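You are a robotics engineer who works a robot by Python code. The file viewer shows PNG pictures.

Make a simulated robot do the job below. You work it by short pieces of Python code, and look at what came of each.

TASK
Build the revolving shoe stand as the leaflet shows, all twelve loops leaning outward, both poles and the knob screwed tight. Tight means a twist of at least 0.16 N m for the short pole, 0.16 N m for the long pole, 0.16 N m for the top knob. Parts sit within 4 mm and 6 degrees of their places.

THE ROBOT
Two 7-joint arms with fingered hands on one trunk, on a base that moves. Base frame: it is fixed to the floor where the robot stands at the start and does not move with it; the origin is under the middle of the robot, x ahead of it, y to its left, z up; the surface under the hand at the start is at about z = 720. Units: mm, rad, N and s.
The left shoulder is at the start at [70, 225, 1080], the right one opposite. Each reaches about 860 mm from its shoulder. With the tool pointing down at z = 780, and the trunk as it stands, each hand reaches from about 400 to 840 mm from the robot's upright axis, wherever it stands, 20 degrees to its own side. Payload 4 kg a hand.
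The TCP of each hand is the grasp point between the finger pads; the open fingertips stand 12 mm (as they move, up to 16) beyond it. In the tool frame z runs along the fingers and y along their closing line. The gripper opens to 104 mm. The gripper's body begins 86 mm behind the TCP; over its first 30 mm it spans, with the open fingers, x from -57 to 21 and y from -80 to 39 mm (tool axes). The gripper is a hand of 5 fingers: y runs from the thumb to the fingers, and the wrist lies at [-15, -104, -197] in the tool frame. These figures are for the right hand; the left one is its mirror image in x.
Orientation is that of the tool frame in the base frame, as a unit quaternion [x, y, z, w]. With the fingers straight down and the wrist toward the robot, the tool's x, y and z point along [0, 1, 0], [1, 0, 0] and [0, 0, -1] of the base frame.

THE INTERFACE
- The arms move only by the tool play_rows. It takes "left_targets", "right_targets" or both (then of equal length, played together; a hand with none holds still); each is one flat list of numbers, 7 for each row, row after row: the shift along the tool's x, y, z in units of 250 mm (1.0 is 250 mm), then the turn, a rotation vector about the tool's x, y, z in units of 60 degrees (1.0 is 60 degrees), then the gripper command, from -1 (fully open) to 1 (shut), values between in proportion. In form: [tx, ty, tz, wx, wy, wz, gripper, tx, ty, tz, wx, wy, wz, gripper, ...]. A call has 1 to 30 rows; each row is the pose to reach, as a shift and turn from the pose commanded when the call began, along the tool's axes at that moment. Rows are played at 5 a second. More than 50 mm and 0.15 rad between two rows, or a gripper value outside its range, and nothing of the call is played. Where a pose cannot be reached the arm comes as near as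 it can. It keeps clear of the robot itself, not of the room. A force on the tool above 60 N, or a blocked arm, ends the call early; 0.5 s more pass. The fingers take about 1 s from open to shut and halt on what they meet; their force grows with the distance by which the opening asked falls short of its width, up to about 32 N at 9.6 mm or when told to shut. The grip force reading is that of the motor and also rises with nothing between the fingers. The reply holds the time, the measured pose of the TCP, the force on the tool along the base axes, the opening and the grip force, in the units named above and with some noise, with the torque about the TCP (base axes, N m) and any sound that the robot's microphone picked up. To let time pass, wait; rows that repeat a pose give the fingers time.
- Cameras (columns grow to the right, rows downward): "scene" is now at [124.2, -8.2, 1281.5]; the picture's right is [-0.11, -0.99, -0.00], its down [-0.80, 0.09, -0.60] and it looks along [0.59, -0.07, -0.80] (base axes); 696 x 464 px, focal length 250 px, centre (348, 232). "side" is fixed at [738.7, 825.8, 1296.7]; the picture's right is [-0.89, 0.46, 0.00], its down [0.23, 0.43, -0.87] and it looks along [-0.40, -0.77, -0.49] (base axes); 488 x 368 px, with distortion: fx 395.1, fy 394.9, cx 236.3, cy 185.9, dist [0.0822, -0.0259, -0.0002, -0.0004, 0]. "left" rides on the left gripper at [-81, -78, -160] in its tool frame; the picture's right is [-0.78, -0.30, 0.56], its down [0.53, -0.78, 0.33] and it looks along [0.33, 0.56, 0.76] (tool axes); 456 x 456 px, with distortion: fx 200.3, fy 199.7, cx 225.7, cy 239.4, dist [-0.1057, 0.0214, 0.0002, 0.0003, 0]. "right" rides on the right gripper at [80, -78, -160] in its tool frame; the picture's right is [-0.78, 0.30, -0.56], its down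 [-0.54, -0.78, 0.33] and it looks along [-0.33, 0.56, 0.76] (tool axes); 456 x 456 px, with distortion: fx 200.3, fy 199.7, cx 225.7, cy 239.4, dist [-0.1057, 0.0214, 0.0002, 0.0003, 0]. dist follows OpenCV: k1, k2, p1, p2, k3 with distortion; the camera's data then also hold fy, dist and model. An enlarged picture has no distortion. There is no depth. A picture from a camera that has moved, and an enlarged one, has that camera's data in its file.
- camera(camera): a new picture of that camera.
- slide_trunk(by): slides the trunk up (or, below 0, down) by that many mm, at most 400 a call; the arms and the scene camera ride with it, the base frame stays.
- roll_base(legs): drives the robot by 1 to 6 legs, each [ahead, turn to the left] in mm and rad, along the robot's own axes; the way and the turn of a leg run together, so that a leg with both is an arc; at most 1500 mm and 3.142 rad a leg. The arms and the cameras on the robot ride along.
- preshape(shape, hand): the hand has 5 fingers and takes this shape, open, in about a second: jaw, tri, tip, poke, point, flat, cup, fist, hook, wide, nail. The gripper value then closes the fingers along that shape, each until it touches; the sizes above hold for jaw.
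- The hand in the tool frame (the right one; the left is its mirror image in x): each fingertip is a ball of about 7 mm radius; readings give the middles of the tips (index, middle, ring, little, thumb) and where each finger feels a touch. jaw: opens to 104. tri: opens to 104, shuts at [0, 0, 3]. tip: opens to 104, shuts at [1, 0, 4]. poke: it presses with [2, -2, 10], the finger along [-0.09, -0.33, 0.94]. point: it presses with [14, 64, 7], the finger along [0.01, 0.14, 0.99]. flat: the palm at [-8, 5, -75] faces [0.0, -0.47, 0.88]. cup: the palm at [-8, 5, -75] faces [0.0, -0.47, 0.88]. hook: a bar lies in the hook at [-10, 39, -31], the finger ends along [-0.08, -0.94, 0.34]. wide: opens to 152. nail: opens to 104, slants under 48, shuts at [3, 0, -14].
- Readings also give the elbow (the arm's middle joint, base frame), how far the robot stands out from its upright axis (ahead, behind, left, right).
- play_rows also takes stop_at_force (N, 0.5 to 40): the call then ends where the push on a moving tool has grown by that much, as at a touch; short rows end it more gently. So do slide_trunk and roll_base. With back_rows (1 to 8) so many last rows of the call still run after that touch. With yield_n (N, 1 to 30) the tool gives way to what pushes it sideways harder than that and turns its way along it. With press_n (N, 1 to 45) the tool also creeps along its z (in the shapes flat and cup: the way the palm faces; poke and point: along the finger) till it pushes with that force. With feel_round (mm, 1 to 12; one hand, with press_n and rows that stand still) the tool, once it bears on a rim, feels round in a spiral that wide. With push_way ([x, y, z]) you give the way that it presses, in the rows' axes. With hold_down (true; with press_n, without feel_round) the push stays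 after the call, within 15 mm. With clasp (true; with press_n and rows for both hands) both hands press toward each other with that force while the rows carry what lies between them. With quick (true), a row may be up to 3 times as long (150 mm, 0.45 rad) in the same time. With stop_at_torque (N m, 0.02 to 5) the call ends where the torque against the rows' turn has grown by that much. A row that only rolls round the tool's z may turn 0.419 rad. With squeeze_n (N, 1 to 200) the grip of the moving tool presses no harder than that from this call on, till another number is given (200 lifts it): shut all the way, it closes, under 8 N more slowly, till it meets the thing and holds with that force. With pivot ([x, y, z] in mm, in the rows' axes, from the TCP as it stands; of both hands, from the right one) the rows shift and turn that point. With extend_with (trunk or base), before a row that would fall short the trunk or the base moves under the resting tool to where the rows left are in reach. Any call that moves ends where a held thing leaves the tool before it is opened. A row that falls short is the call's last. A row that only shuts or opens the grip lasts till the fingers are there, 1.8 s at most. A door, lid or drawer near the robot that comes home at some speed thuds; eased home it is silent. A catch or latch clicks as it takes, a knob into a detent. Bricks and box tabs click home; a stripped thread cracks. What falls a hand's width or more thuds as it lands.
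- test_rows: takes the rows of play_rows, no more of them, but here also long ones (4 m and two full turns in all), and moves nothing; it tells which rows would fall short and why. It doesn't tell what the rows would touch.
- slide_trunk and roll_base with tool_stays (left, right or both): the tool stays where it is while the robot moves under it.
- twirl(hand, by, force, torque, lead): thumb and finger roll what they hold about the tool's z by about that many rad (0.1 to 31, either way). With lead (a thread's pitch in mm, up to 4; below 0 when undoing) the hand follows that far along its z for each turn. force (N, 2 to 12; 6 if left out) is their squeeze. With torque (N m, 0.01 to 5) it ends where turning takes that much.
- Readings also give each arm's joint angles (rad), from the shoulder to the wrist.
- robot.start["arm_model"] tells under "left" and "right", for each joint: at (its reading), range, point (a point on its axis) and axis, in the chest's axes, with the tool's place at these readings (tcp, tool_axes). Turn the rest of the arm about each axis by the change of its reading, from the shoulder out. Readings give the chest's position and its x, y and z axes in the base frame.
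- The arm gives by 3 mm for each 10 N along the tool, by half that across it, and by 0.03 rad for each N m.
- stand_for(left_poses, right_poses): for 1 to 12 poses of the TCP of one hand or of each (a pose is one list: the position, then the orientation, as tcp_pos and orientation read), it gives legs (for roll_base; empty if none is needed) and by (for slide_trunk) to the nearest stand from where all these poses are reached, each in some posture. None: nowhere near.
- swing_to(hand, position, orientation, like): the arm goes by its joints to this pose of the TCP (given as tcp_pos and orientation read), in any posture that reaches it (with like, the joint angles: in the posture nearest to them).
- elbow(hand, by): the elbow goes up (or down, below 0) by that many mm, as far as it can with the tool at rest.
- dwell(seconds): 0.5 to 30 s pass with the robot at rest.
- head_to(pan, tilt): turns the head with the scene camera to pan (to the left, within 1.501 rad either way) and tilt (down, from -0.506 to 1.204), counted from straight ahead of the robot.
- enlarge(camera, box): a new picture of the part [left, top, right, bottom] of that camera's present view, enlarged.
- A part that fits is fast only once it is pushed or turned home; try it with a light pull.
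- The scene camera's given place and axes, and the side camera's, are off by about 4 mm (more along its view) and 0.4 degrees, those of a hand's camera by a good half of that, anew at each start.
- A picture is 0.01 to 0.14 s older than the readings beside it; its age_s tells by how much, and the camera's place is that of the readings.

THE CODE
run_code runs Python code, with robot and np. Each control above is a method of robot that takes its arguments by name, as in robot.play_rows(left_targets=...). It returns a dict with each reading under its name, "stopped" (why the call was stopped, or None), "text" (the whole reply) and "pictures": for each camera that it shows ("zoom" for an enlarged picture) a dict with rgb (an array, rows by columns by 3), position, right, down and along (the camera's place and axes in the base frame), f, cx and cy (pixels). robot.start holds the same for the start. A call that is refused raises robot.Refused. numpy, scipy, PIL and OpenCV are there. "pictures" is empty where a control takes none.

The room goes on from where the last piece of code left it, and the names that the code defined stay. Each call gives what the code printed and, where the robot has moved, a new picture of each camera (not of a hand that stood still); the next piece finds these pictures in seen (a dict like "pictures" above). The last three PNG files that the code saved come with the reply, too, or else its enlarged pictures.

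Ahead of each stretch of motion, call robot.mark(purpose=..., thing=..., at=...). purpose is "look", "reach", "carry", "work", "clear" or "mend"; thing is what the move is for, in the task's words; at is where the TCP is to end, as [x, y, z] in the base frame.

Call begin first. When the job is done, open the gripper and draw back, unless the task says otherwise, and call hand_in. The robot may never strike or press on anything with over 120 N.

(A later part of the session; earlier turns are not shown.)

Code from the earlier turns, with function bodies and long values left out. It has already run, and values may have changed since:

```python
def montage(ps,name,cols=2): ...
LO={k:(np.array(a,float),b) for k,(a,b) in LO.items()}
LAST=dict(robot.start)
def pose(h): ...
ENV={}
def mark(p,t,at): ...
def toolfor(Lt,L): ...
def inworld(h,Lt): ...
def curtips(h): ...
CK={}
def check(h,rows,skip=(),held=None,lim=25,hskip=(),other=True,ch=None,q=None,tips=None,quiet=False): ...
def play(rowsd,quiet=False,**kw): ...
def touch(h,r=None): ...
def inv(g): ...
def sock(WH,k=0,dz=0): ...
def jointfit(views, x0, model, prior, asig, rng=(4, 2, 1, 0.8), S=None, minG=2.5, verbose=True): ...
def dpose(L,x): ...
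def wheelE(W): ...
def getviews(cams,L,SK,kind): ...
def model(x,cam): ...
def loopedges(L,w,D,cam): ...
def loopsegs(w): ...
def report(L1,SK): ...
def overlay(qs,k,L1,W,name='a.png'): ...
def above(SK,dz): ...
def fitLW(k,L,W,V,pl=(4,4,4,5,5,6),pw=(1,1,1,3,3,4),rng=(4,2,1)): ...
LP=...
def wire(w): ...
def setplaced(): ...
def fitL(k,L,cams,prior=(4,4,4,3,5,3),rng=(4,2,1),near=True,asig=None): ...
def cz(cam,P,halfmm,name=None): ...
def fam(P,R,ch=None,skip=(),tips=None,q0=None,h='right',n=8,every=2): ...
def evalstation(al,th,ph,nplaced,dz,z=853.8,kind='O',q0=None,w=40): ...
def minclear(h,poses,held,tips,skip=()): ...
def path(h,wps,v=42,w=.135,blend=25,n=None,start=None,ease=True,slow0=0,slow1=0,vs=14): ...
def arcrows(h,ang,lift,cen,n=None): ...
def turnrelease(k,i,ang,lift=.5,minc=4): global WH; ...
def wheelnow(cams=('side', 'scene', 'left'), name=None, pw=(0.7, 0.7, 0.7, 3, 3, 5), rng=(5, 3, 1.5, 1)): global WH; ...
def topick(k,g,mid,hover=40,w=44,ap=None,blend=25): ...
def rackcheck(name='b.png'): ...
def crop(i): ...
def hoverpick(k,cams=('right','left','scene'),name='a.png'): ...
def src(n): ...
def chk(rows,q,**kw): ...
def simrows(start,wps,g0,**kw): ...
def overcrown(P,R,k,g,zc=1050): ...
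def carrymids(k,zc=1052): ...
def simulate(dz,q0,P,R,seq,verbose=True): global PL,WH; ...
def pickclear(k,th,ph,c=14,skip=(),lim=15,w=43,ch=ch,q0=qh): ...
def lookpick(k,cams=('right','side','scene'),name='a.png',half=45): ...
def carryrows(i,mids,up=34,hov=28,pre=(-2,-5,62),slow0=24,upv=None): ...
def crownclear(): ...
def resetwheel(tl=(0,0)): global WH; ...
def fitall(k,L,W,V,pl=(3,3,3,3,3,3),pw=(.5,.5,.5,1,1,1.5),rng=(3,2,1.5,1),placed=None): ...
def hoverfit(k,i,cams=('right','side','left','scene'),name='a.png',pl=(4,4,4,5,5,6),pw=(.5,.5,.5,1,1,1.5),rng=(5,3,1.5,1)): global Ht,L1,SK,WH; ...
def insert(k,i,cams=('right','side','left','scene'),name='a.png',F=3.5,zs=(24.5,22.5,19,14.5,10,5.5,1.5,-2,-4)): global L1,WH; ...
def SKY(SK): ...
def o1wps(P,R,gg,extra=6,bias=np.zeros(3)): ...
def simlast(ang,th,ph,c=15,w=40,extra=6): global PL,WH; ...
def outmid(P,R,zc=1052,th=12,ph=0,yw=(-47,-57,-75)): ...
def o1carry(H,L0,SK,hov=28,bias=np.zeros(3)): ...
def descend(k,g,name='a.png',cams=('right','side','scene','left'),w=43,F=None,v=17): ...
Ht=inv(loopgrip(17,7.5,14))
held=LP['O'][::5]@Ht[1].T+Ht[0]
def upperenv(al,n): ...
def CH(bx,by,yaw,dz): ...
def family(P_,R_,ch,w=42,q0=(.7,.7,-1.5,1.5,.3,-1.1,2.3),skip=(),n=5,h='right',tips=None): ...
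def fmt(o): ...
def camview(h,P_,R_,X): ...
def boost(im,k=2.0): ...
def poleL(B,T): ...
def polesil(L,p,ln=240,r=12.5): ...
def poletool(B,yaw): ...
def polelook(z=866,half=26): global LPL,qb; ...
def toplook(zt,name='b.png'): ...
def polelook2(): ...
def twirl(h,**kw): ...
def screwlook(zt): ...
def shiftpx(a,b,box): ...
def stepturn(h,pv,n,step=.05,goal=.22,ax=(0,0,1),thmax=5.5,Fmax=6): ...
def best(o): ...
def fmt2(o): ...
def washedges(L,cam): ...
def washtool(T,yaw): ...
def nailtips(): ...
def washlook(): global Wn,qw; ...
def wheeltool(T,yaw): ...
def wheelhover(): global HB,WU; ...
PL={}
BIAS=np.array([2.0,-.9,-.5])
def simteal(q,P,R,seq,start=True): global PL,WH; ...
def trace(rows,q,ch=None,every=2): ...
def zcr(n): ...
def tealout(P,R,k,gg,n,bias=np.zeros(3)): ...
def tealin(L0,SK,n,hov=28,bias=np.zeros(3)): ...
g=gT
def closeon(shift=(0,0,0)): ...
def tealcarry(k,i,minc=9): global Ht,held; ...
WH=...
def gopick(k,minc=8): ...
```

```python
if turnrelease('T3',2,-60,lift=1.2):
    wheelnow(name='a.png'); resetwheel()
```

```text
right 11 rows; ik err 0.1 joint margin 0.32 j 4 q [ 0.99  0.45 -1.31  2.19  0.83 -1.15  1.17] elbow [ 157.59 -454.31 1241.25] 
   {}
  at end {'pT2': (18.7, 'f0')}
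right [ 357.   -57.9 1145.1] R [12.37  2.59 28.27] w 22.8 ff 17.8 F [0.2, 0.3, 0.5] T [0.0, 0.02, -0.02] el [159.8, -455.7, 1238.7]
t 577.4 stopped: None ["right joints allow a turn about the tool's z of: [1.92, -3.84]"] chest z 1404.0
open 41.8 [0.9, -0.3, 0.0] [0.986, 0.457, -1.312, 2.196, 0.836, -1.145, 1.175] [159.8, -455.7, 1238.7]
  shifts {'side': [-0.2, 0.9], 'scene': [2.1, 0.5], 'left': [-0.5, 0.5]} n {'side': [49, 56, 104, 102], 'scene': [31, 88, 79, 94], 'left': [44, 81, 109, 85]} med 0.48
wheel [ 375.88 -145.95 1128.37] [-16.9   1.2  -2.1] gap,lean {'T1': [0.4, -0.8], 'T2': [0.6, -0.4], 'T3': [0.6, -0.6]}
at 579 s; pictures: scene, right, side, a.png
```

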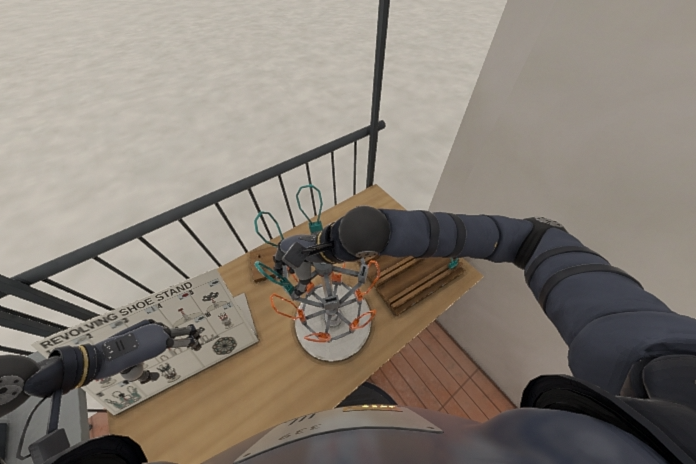

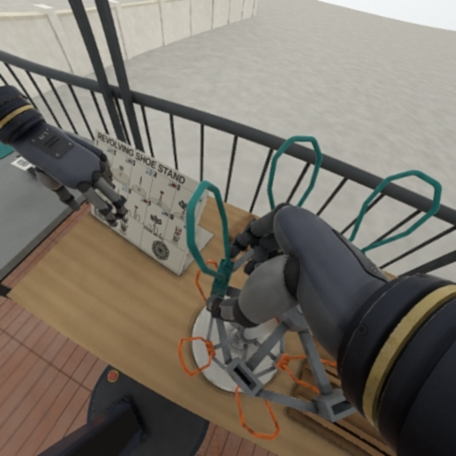

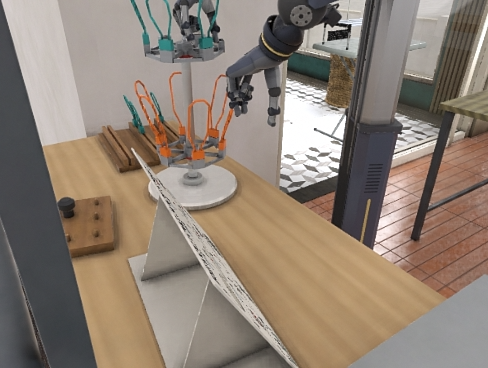

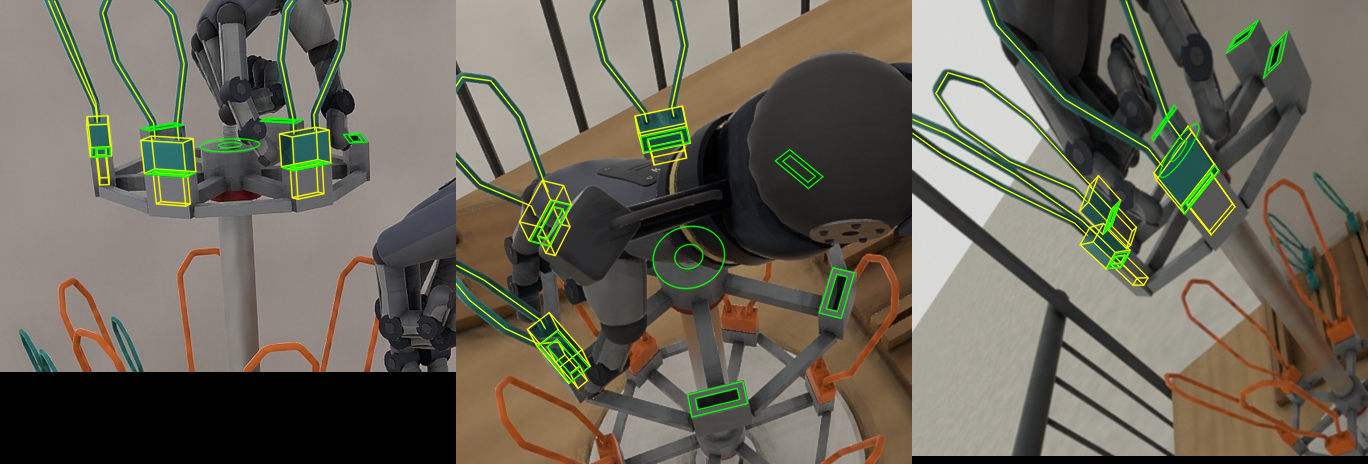

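```python
gopick('T4')
```

```text
right 24 rows; ik err 0.2 joint margin 0.3 j 4 q [ 0.37  0.84 -1.06  1.19 -0.09 -0.7   2.47] elbow [ -36.27 -485.52 1191.  ] 
   {'pT2': (17.8, 'f0', 0.0), 'pT3': (9.7, 'th', 0.0), 'T4': (11.2, 'f0', 23.0)}
True 0.3044947789621575 9.7
right [ 299.7 -622.7  818.9] R [-89.14   0.15  26.96] w 41.8 ff 0.0 F [0.5, 0.7, 0.6] T [-0.01, 0.01, -0.03] el [-39.6, -486.0, 1190.8]
t 584.1 stopped: None ["right joints allow a turn about the tool's z of: [1.92, -0.524]"] chest z 1404.8
at 584 s; pictures: scene, right, side, a.png
```

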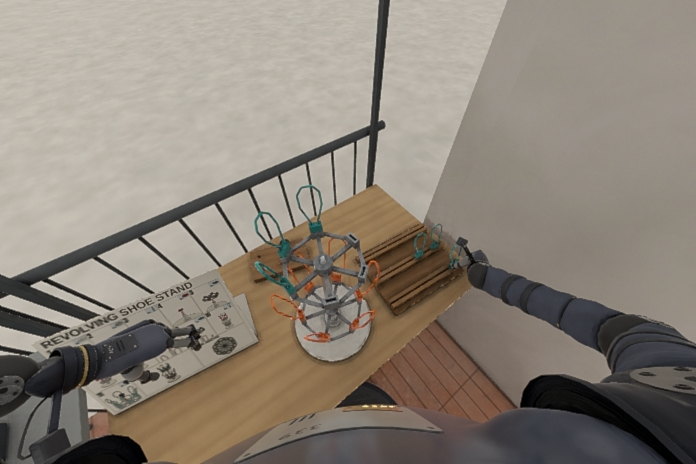

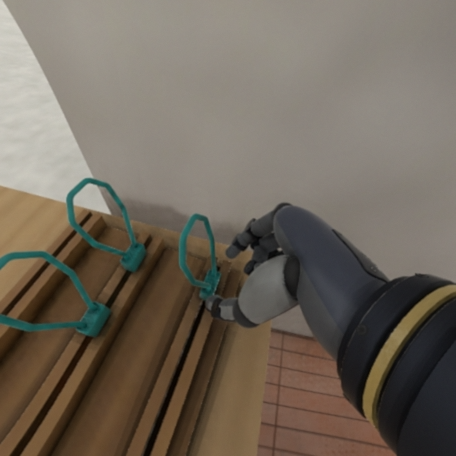

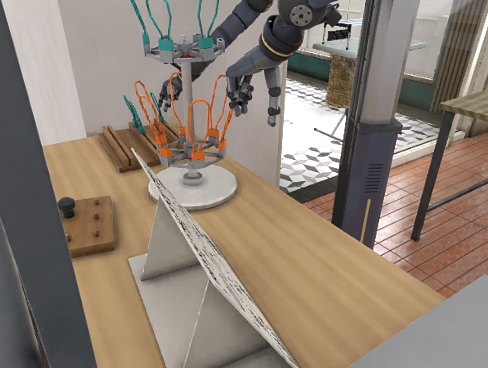

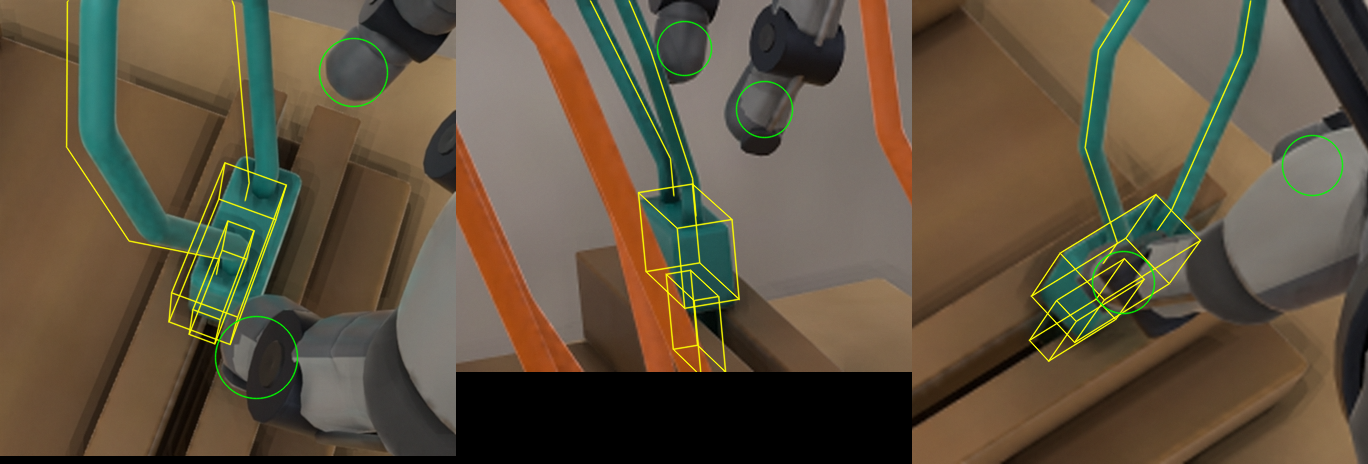

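```python
LO['T4']=(LO['T4'][0]+np.array([0,-1.8,0]),LO['T4'][1])
descend('T4',g,cams=('right','side','scene'))
```

```text
right [ 311.3 -624.1  779.4] R [-89.69  -0.19  27.54] w 41.8 ff 0.2 F [-0.4, -0.2, 0.3] T [-0.01, -0.02, 0.03] el [-10.1, -461.2, 1163.9]
t 585.4 stopped: None ["right joints allow a turn about the tool's z of: [1.396, -0.349]"] chest z 1404.5
reading-target [ 0.86  0.14 -0.66] None
at 585 s; pictures: scene, right, side, a.png
```

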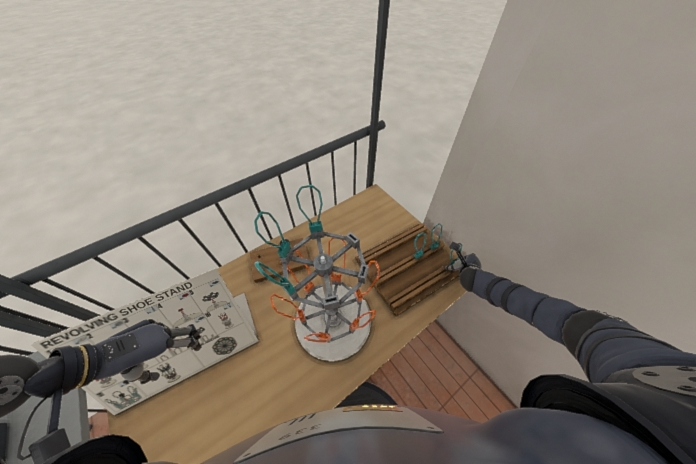

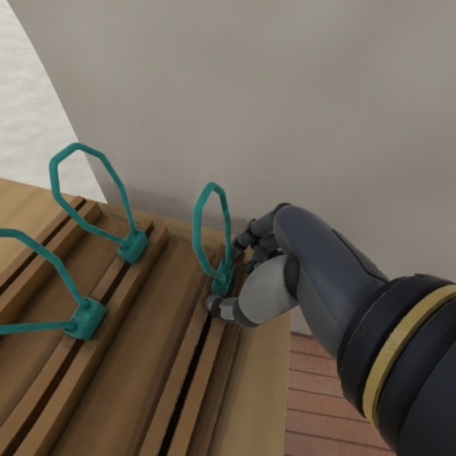

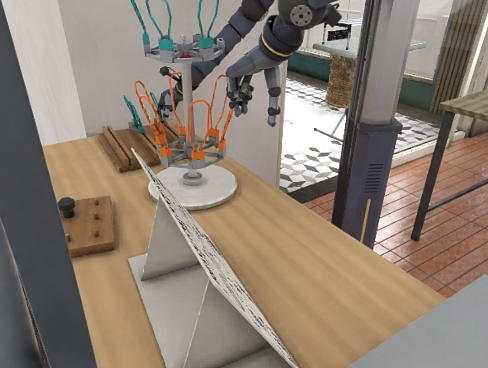

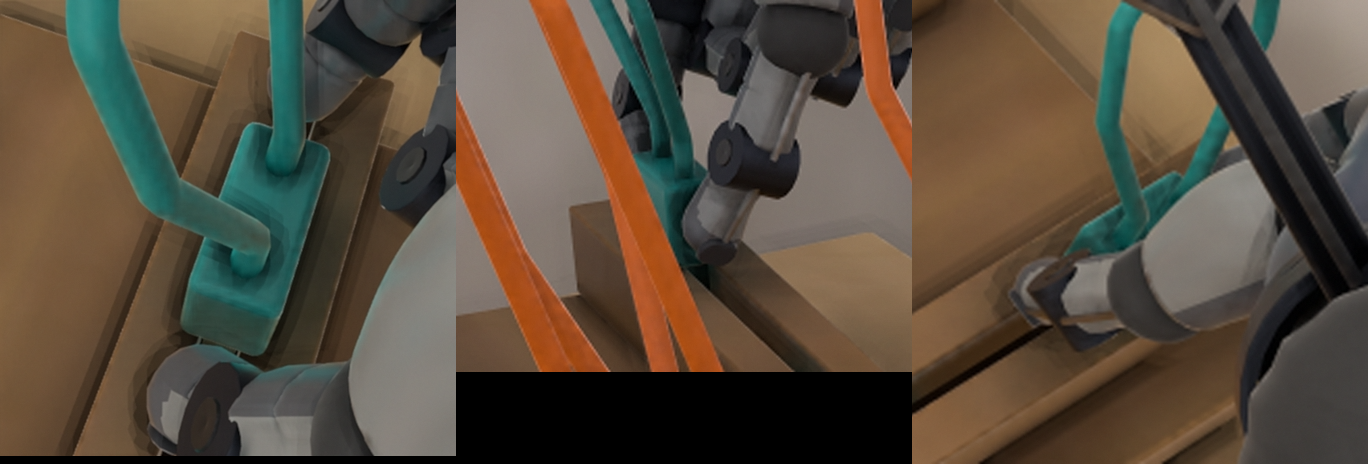

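```python
closeon()
if 19<LAST['right_width']<25 and tealcarry('T4',3): hoverfit('T4',3)
```

```text
right [ 311.2 -624.2  779.3] R [-89.67  -0.08  27.41] w 23.6 ff 17.7 F [0.0, -0.8, 0.1] T [0.02, 0.01, -0.04] el [-10.1, -461.2, 1163.9]
t 586.7 stopped: None ["right joints allow a turn about the tool's z of: [1.396, -0.349]"] chest z 1404.5
[[0.0, 12.4, 4.1], None, None, None, [0.1, -18.0, 2.7]]
right 29 rows; ik err 0.1 joint margin 0.45 j 4 q [ 1.11  0.49 -1.22  1.94  1.83 -1.35 -0.17] elbow [ 166.   -470.91 1277.12] 
   {'rack*': (13.5, 'held', 0.0), 'wh*': (9.5, 'held', 28.0)}
right [ 290.4 -117.3 1175.1] R [73.    2.26 28.13] w 22.5 ff 18.5 F [0.0, 0.0, -1.3] T [0.04, 0.0, 0.04] el [164.1, -467.9, 1272.8]
t 595.0 stopped: None ["right joints allow a turn about the tool's z of: [3.491, -2.793]"] chest z 1405.0
[[-0.1, 14.3, 3.5], None, None, None, [0.1, -17.4, 3.4]]
  shifts {'left': [0.2, 3.5], 'right': [-0.9, 5.3], 'scene': [-0.3, 1.7], 'side': [0.1, 3.0]} n {'right': [133, 24, 0, 0, 46], 'side': [70, 79, 0, 62, 162], 'left': [35, 98, 104, 98, 102], 'scene': [158, 72, 0, 89, 104]} med 0.54
  dL [ 0.65  0.35 -2.   -0.29 -0.69  0.22] wheel [ 376.71 -143.71 1126.9 ] [-16.86   1.11  -1.89]
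tab tip in socket frame [0.01 2.03 6.81] rot [0.45 0.73 0.01]
at 595 s; pictures: scene, right, side, a.png
```

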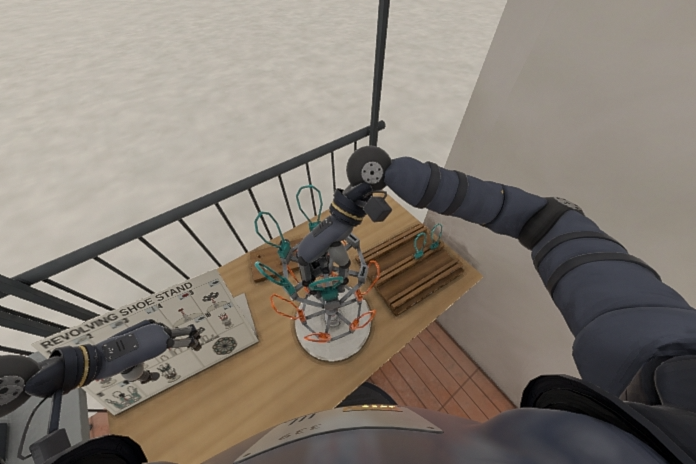

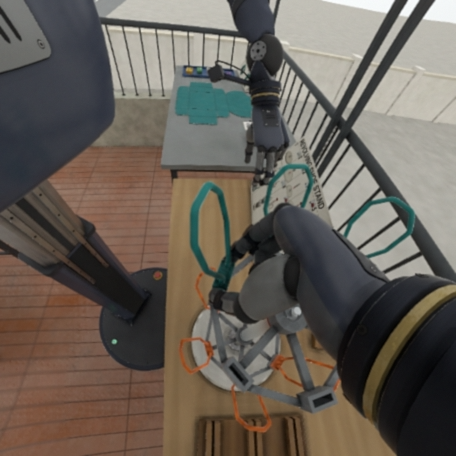

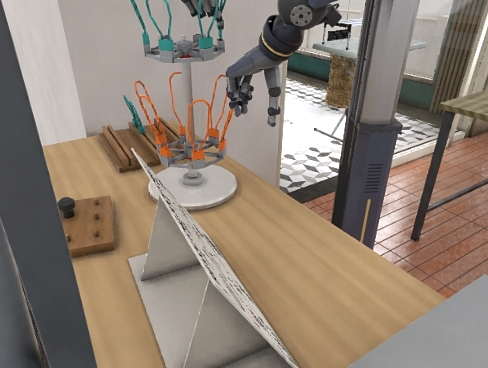

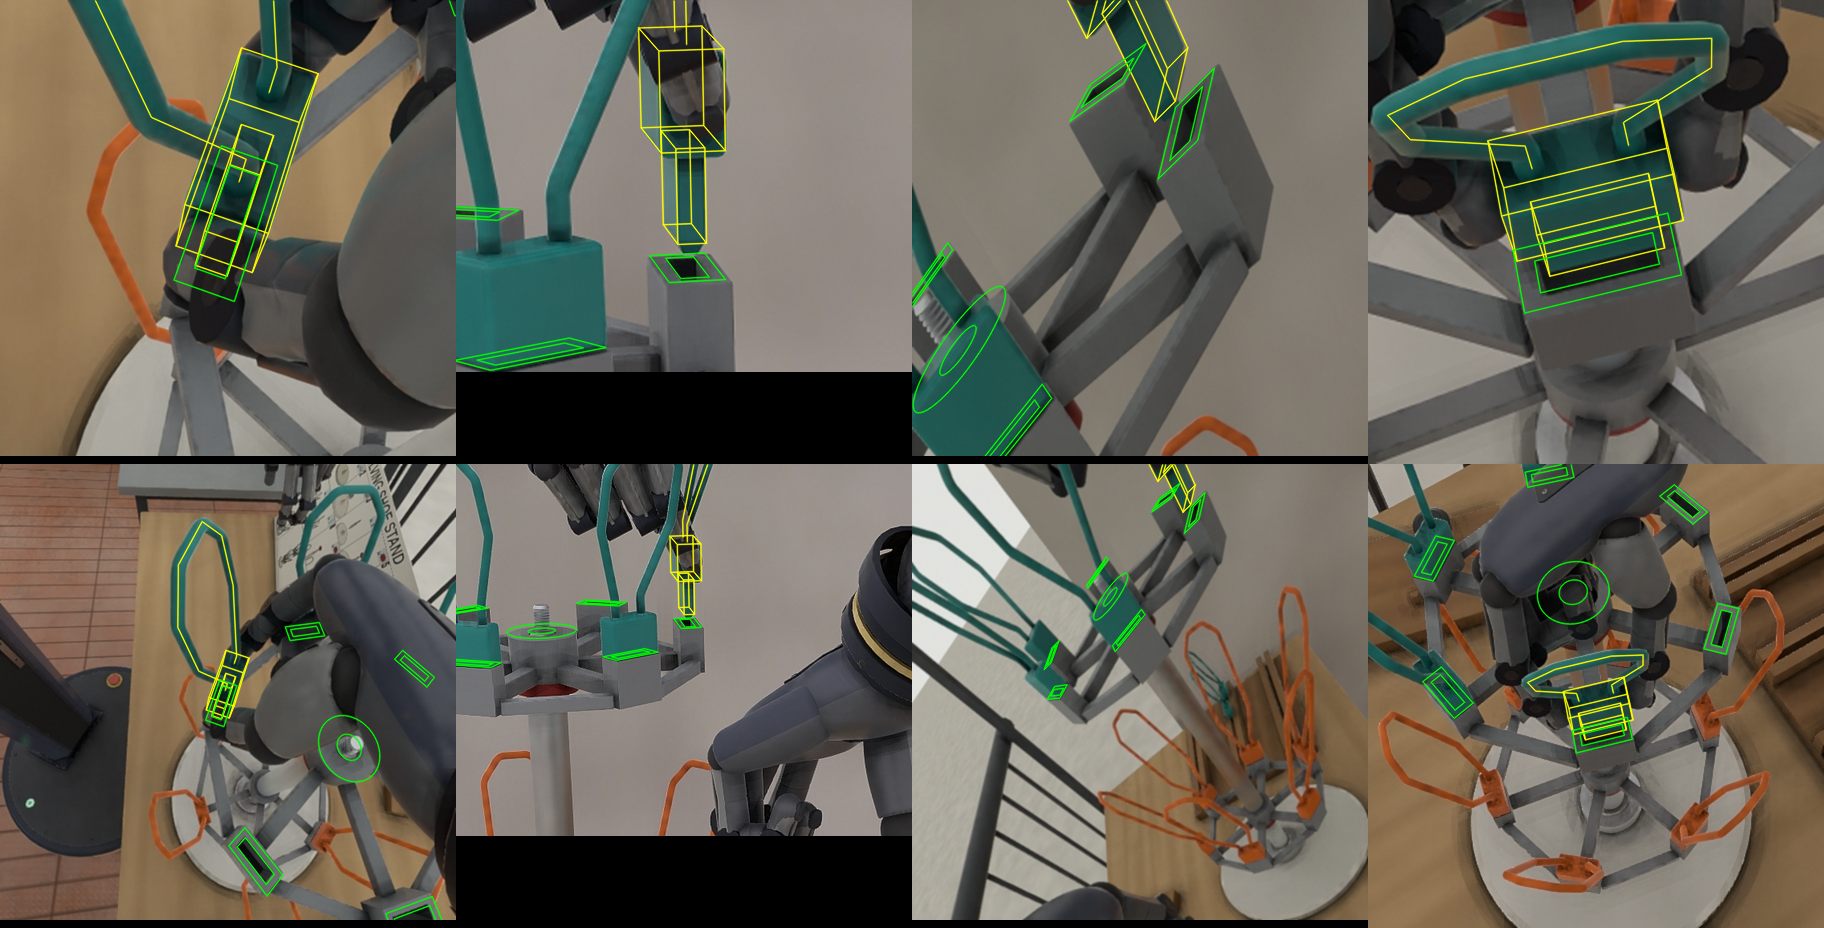

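```python
print(insert('T4',3,zs=(25,22.5,19,14.5,10,5.5,1.5,-2,-3.5)))
```

```text
right [ 291.5 -115.8 1146.3] R [72.99  1.78 28.9 ] w 22.5 ff 17.8 F [-0.8, 0.1, 0.7] T [-0.01, 0.01, 0.0] el [156.3, -466.1, 1259.3]
t 597.3 stopped: None ["right joints allow a turn about the tool's z of: [3.491, -2.618]"] chest z 1405.0
depth by arm [-0.65 -0.99 -1.85] [[-0.1, 13.6, 4.0], None, None, None, [-0.2, -16.2, 3.2]]
  shifts {'left': [-0.0, 3.5], 'right': [-0.3, 5.5], 'scene': [-0.2, 1.3], 'side': [-0.2, 2.6]} n {'right': [152, 21, 0, 0, 44], 'side': [101, 51, 0, 60, 167], 'left': [42, 36, 63, 63, 101], 'scene': [145, 21, 0, 70, 105]} med 0.5
  dL [-1.45 -0.92 -0.67 -0.68 -0.62 -0.29] wheel [ 376.21 -143.82 1127.15] [-17.01  -0.81  -2.04]
tab tip in socket frame [  0.45   0.47 -19.86] rot [ 0.29 -1.18 -0.08]
0.1983095524299075
at 597 s; pictures: scene, right, side, a.png
```

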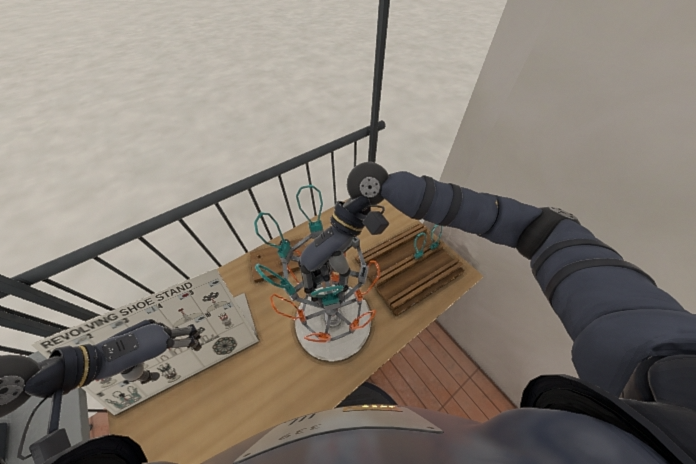

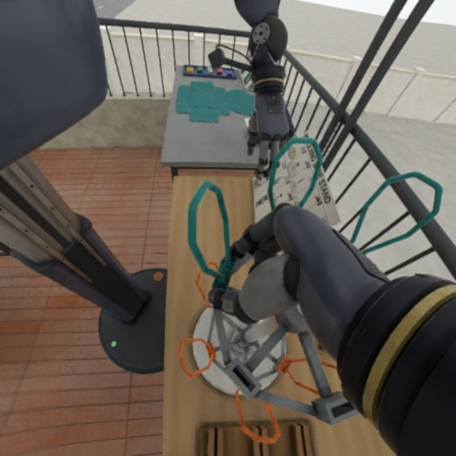

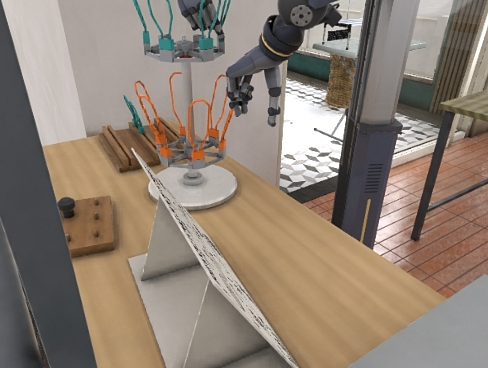

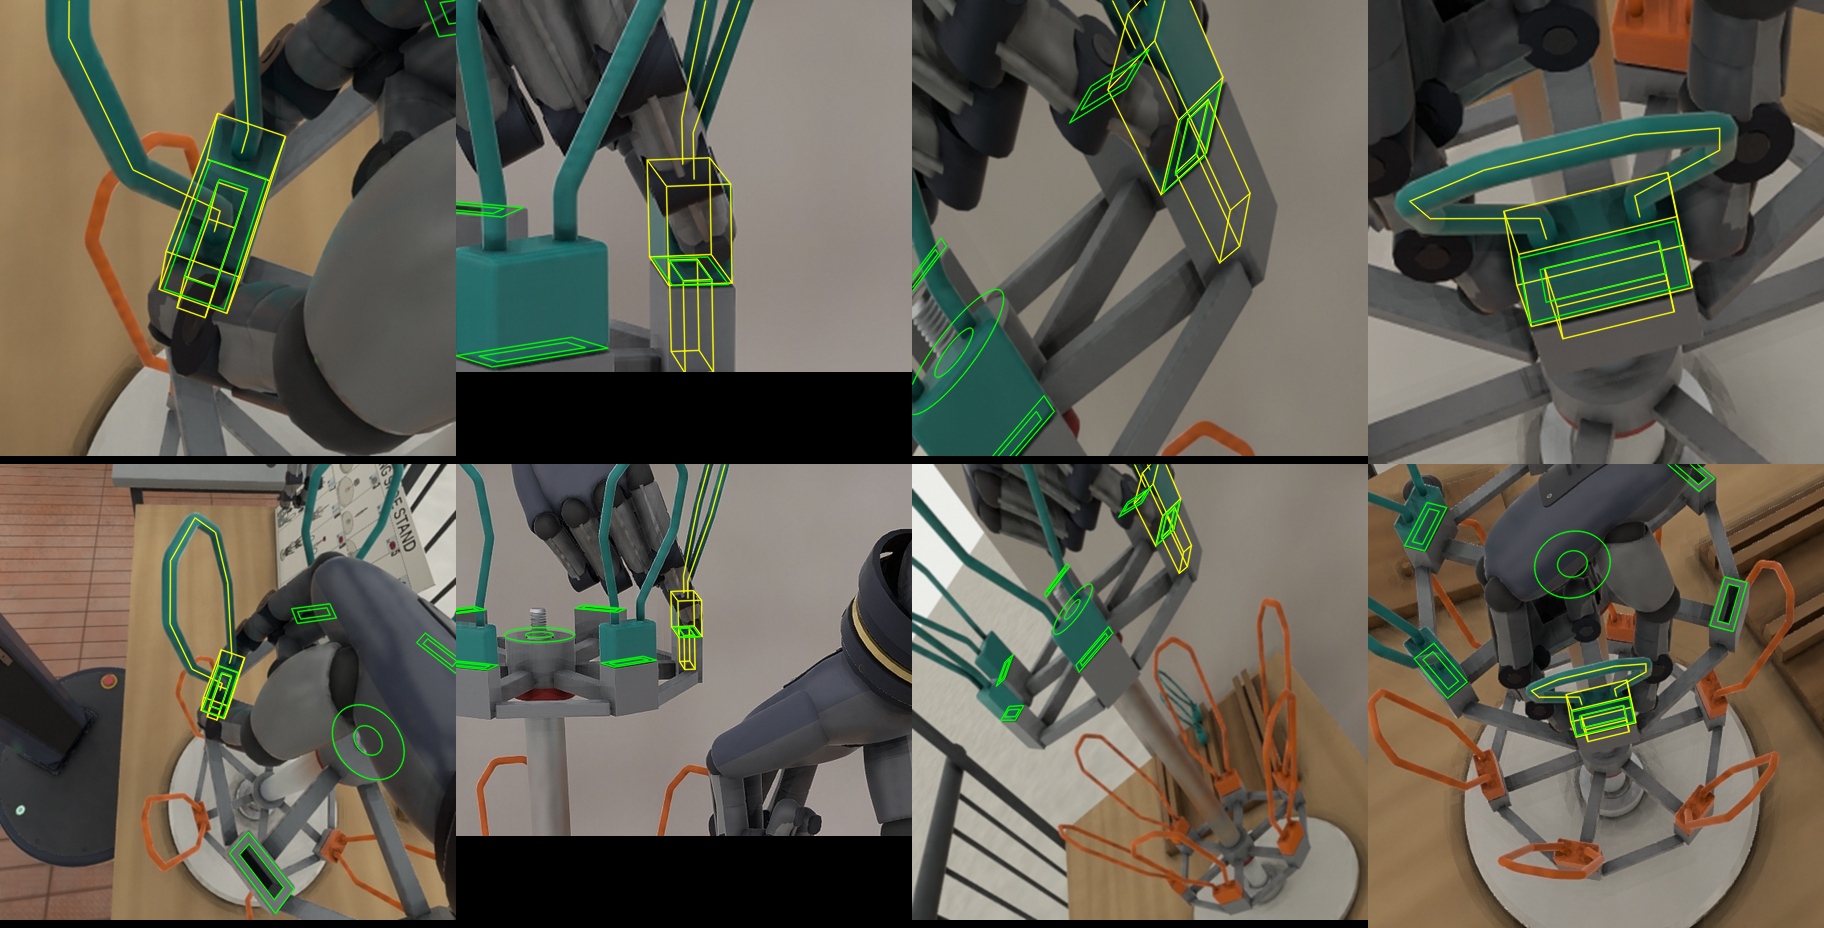

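```python
if turnrelease('T4',3,-56,lift=1.0):
    wheelnow(name='a.png'); resetwheel()
```

```text
right 10 rows; ik err 0.1 joint margin 0.33 j 4 q [ 0.94  0.47 -1.26  2.19  0.91 -1.13  1.04] elbow [ 147.51 -455.46 1231.97] 
   {}
  at end {'pT3': (18.5, 'f0')}
right [ 351.7  -58.  1146.8] R [17.02  1.82 29.08] w 22.2 ff 18.0 F [-0.6, 0.8, 2.0] T [-0.01, -0.02, -0.02] el [147.4, -454.0, 1232.9]
t 600.2 stopped: None ["right joints allow a turn about the tool's z of: [2.094, -3.665]"] chest z 1404.9
open 44.4 [0.0, -0.4, -0.4] [0.944, 0.469, -1.264, 2.183, 0.908, -1.124, 1.038] [147.4, -454.0, 1232.9]
  shifts {'side': [-0.2, 0.8], 'scene': [2.3, 0.5], 'left': [-0.4, -0.0]} n {'side': [22, 73, 87, 93, 98], 'scene': [37, 8, 89, 79, 96], 'left': [33, 14, 92, 105, 80]} med 0.47
wheel [ 375.77 -146.7  1128.4 ] [-73.25  -0.31  -2.21] gap,lean {'T1': [0.8, -1.1], 'T2': [0.4, -0.6], 'T3': [0.4, -0.4], 'T4': [0.2, -0.2]}
at 602 s; pictures: scene, right, side, a.png
```

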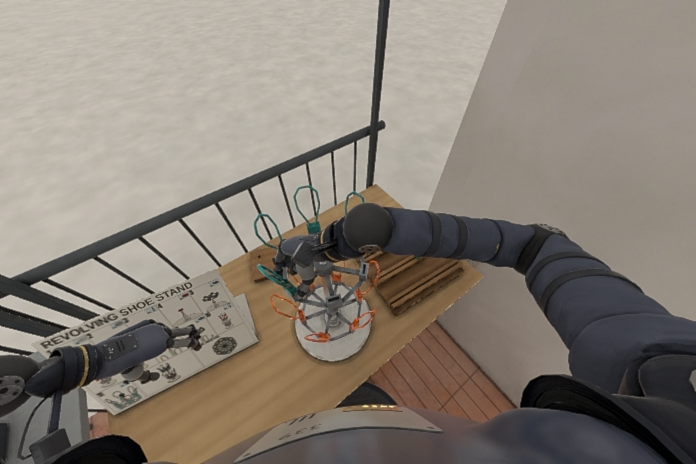

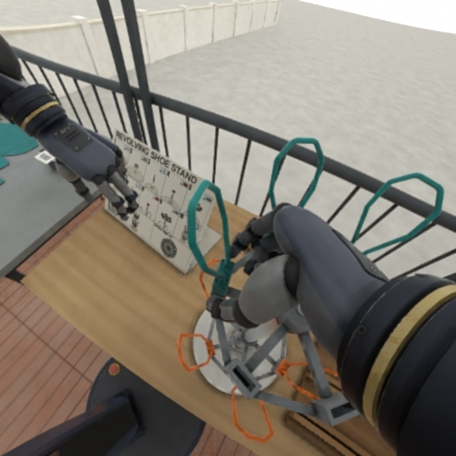

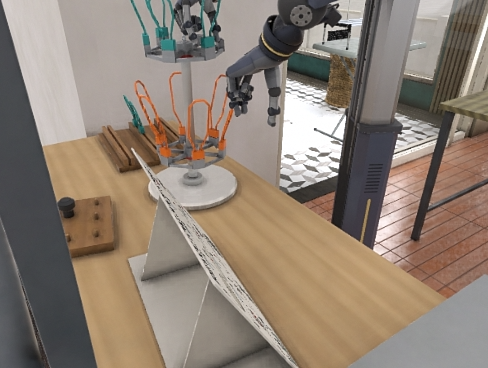

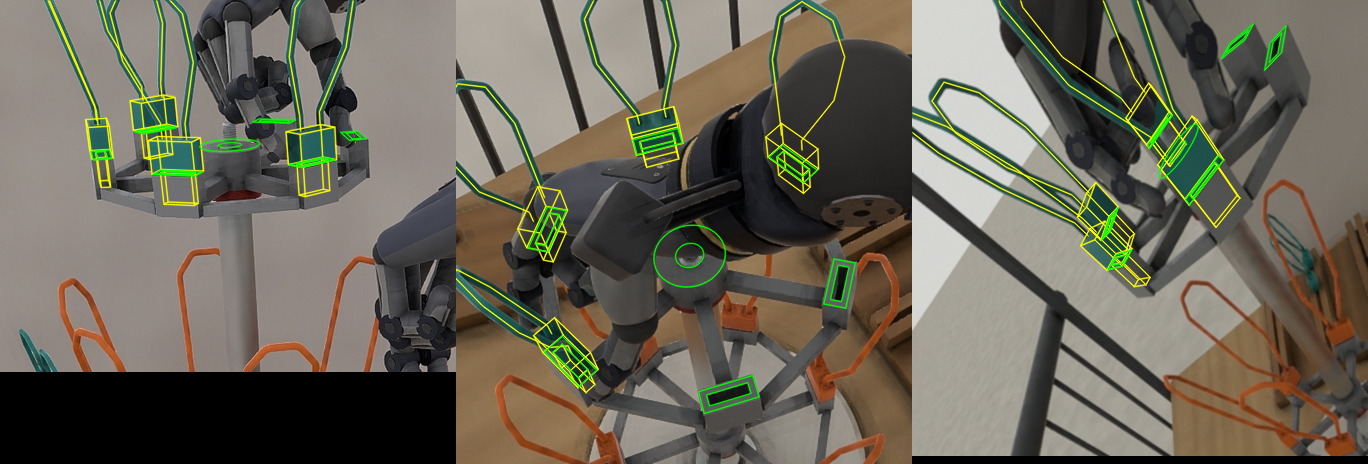

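```python
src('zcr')
zcr0=zcr
def zcr(n): return 1292 if n>=4 else zcr0(n)
P,R=pose('right'); q=np.array(LAST['right_joint angles'])
simteal(q,P,R,[('T5',4,g,-56.3),('T6',5,g,0)])
```

```text
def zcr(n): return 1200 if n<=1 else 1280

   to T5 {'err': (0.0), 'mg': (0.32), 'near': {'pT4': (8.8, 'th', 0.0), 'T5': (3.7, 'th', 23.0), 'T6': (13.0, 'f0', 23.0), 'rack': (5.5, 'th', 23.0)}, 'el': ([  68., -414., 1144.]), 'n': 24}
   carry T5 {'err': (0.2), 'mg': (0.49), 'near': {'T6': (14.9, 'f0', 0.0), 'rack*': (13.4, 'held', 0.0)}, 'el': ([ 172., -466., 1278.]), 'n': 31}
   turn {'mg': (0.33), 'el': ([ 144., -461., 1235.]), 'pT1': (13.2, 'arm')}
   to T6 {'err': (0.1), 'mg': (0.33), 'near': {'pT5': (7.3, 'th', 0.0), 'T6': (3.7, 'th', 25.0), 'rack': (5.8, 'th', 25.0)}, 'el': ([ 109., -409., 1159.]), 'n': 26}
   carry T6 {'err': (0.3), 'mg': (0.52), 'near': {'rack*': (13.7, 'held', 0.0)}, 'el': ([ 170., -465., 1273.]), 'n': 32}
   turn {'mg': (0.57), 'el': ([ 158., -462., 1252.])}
at 602 s; pictures: none, as the robot has not moved
```

```python
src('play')
gopick('T5',minc=7)
```

```text
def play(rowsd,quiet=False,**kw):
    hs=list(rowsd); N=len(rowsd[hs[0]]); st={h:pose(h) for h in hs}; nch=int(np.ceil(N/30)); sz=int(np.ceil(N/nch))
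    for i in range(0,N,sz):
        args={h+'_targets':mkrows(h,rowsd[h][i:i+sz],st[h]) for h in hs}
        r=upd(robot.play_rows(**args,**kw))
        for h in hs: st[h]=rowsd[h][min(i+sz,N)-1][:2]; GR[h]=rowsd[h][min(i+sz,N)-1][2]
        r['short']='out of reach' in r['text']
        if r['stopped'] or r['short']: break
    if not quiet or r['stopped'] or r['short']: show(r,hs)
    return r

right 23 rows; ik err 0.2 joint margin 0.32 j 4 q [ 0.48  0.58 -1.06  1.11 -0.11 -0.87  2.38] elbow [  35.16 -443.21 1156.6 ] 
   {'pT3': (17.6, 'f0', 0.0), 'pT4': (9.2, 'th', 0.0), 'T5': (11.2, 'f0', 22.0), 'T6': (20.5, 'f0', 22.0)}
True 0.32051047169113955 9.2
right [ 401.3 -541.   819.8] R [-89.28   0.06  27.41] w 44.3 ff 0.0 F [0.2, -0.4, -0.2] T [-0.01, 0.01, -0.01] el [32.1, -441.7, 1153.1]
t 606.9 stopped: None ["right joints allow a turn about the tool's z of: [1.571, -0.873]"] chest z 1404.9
at 607 s; pictures: scene, right, side, a.png
```

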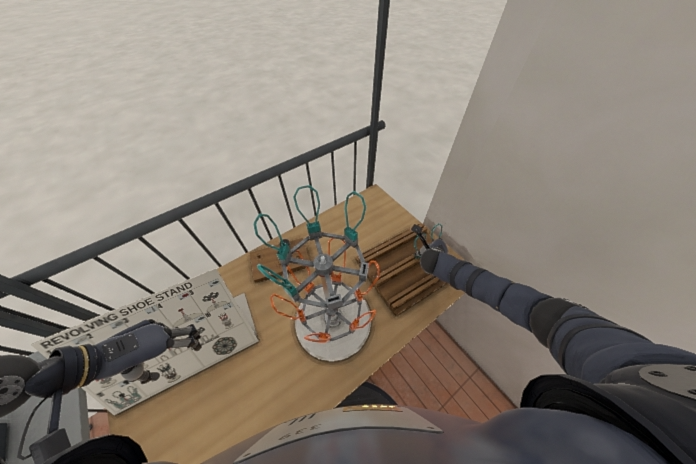

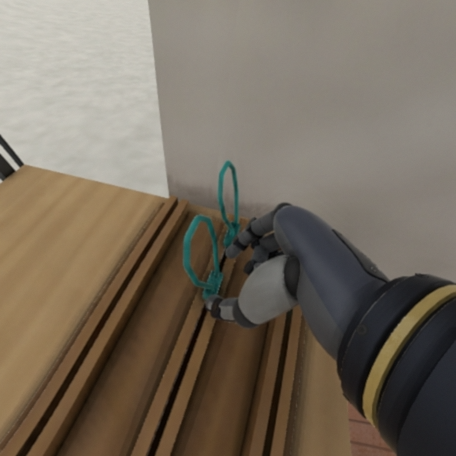

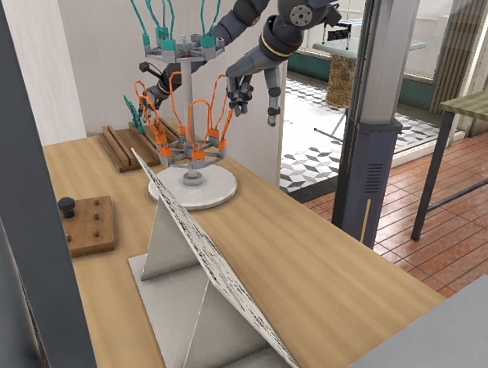

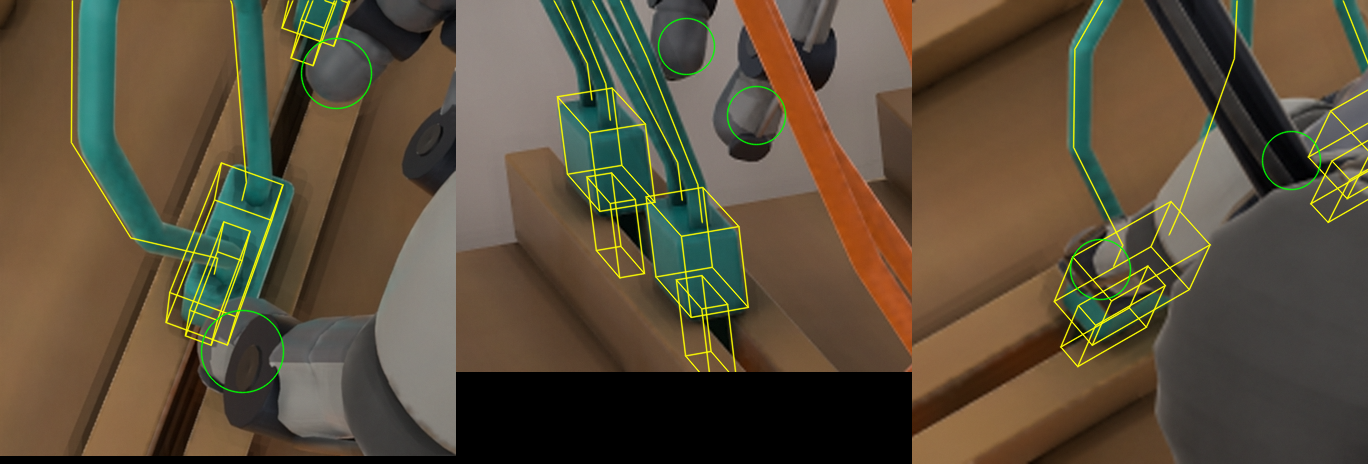

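```python
descend('T5',g,cams=('right','side','scene'))
```

```text
right [ 412.2 -540.5  779.2] R [-89.78  -0.05  27.41] w 44.3 ff 0.2 F [-0.3, 0.0, -0.2] T [-0.05, 0.03, -0.01] el [66.2, -410.2, 1143.3]
t 608.3 stopped: None ["right joints allow a turn about the tool's z of: [1.047, -0.698]"] chest z 1405.4
reading-target [ 2.37  1.21 -0.38] None
at 608 s; pictures: scene, right, side, a.png
```

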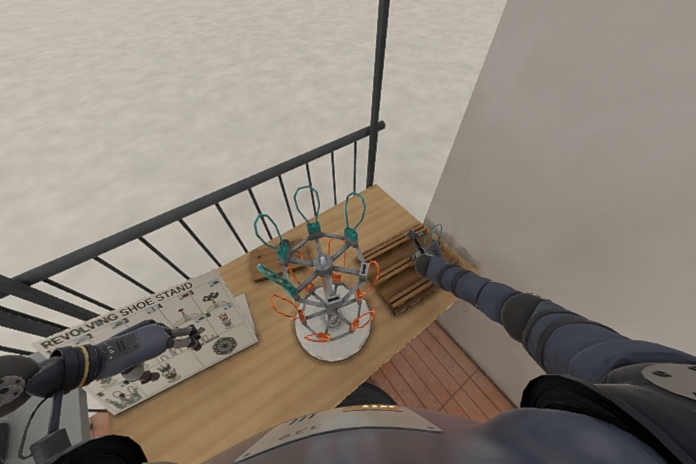

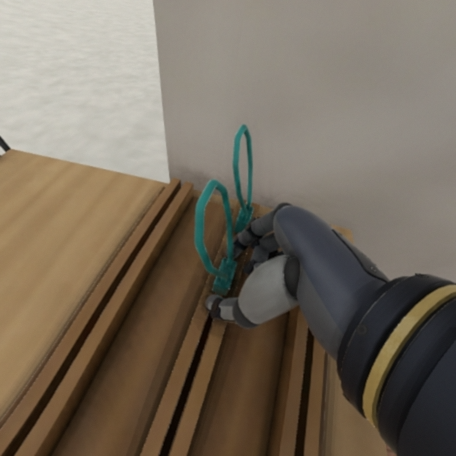

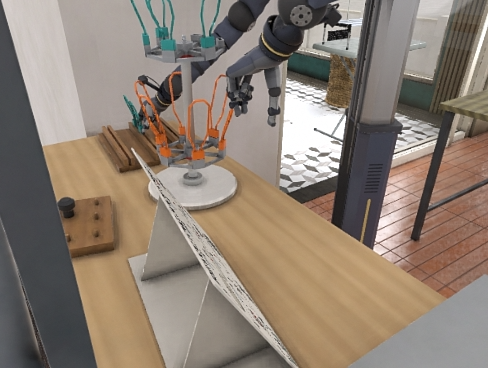

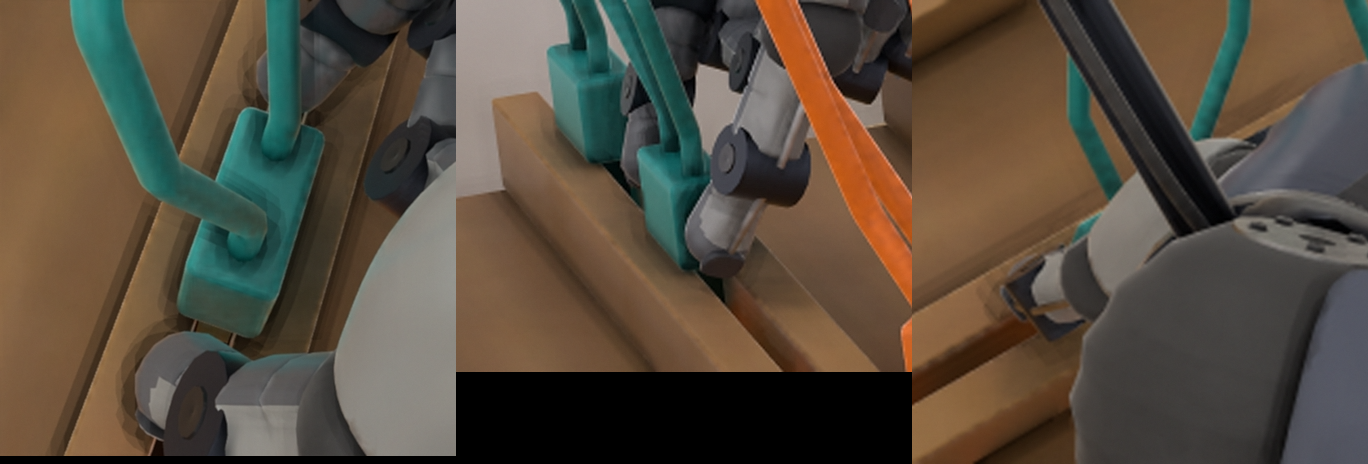

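```python
def tealcarry(k,i,minc=9):
    global Ht,held
    ENV.pop(k,None); Ht=inv(g); Ht=(Ht[0]+Ht[1]@np.array([0,0,-1.5]),Ht[1]); held=LP['T'][::4]@Ht[1].T+Ht[0]
    L0=inworld('right',Ht); SK=sock(WH,i)
    for v,w in ((42,.135),(45,.14),(47,.145)):
        rows=path('right',[toolfor(Ht,L) for L in tealin(L0,SK,len(PL),hov=29,bias=BIAS)],slow0=24,slow1=12,blend=22,v=v,w=w)
        if len(rows)<=30: break
    ok=check('right',rows[2:],held=held,tips=curtips('right'))
    if ok and CK['right']['mg']>.08 and crownclear()>minc:
        mark('carry','teal loop',rows[-1][0]); r=play({'right':rows}); print(touch('right'))
        if not r['stopped']: return True
    print('NOT DONE'); return False
closeon((-1,0,0))
if 19<LAST['right_width']<25 and tealcarry('T5',4): hoverfit('T5',4)
```

```text
right [ 409.6 -542.4  778.1] R [-89.78  -0.05  27.29] w 28.2 ff 18.0 F [0.7, -0.1, -0.4] T [-0.05, 0.01, -0.01] el [66.2, -413.3, 1143.3]
t 610.0 stopped: None ["right joints allow a turn about the tool's z of: [1.047, -0.698]"] chest z 1405.4
[[0.2, 16.0, 2.8], None, None, None, [-0.5, -15.3, 3.4]]
at 610 s; pictures: scene, right, side
```

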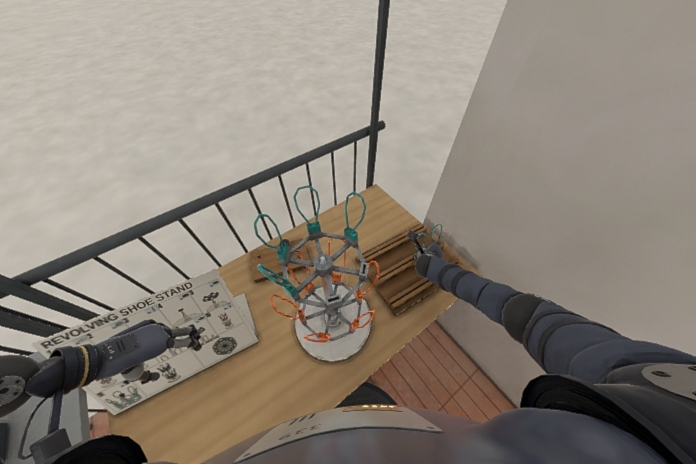

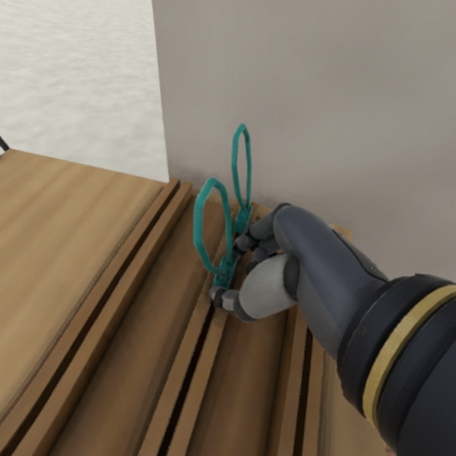

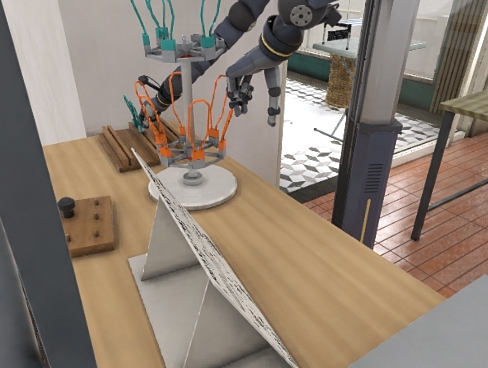

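```python
L=LO['T5']; ims=[cz(c,L[0]+L[1]@[0,0,13],36) for c in ('right','side','scene')]; montage([crop(q['rgb']) for q in ims],'a.png',3)
print({k:v for k,v in LAST.items() if k.startswith('right')})
```

```text
{'right_tcp_pos': [409.6, -542.4, 778.1], 'right_orientation': [0.972, 0.002, 0.236, 0.0], 'right_contact_force': [0.7, -0.1, -0.4], 'right_wrist_torque': [-0.05, 0.01, -0.01], 'right_width': 28.2, 'right_finger_force': 18.0, 'right_shape': 'tip', 'right_fingertips': [[-0.5, 19.9, 3.1], [-8.1, -3.6, -51.7], [-24.4, -6.8, -60.6], [-35.1, -8.2, -65.1], [-0.7, -19.9, 2.9]], 'right_joint angles': [0.508, 0.445, -1.065, 0.827, -0.194, -0.735, 2.442], 'right_elbow': [66.2, -413.3, 1143.3], "right joints allow a turn about the tool's z of": [1.047, -0.698], 'right_mean force': [-0.25, 0.06, 0.18], 'right_touch': [[0.2, 16.0, 2.8], None, None, None, [-0.5, -15.3, 3.4]], 'right hand out of reach, approached as far as the arm can': 'row 5 (row 5: joint 4 at its end (1 is at the shoulder); short by 7.0 mm and 0.017 rad)'}
at 610 s; pictures: a.png
```

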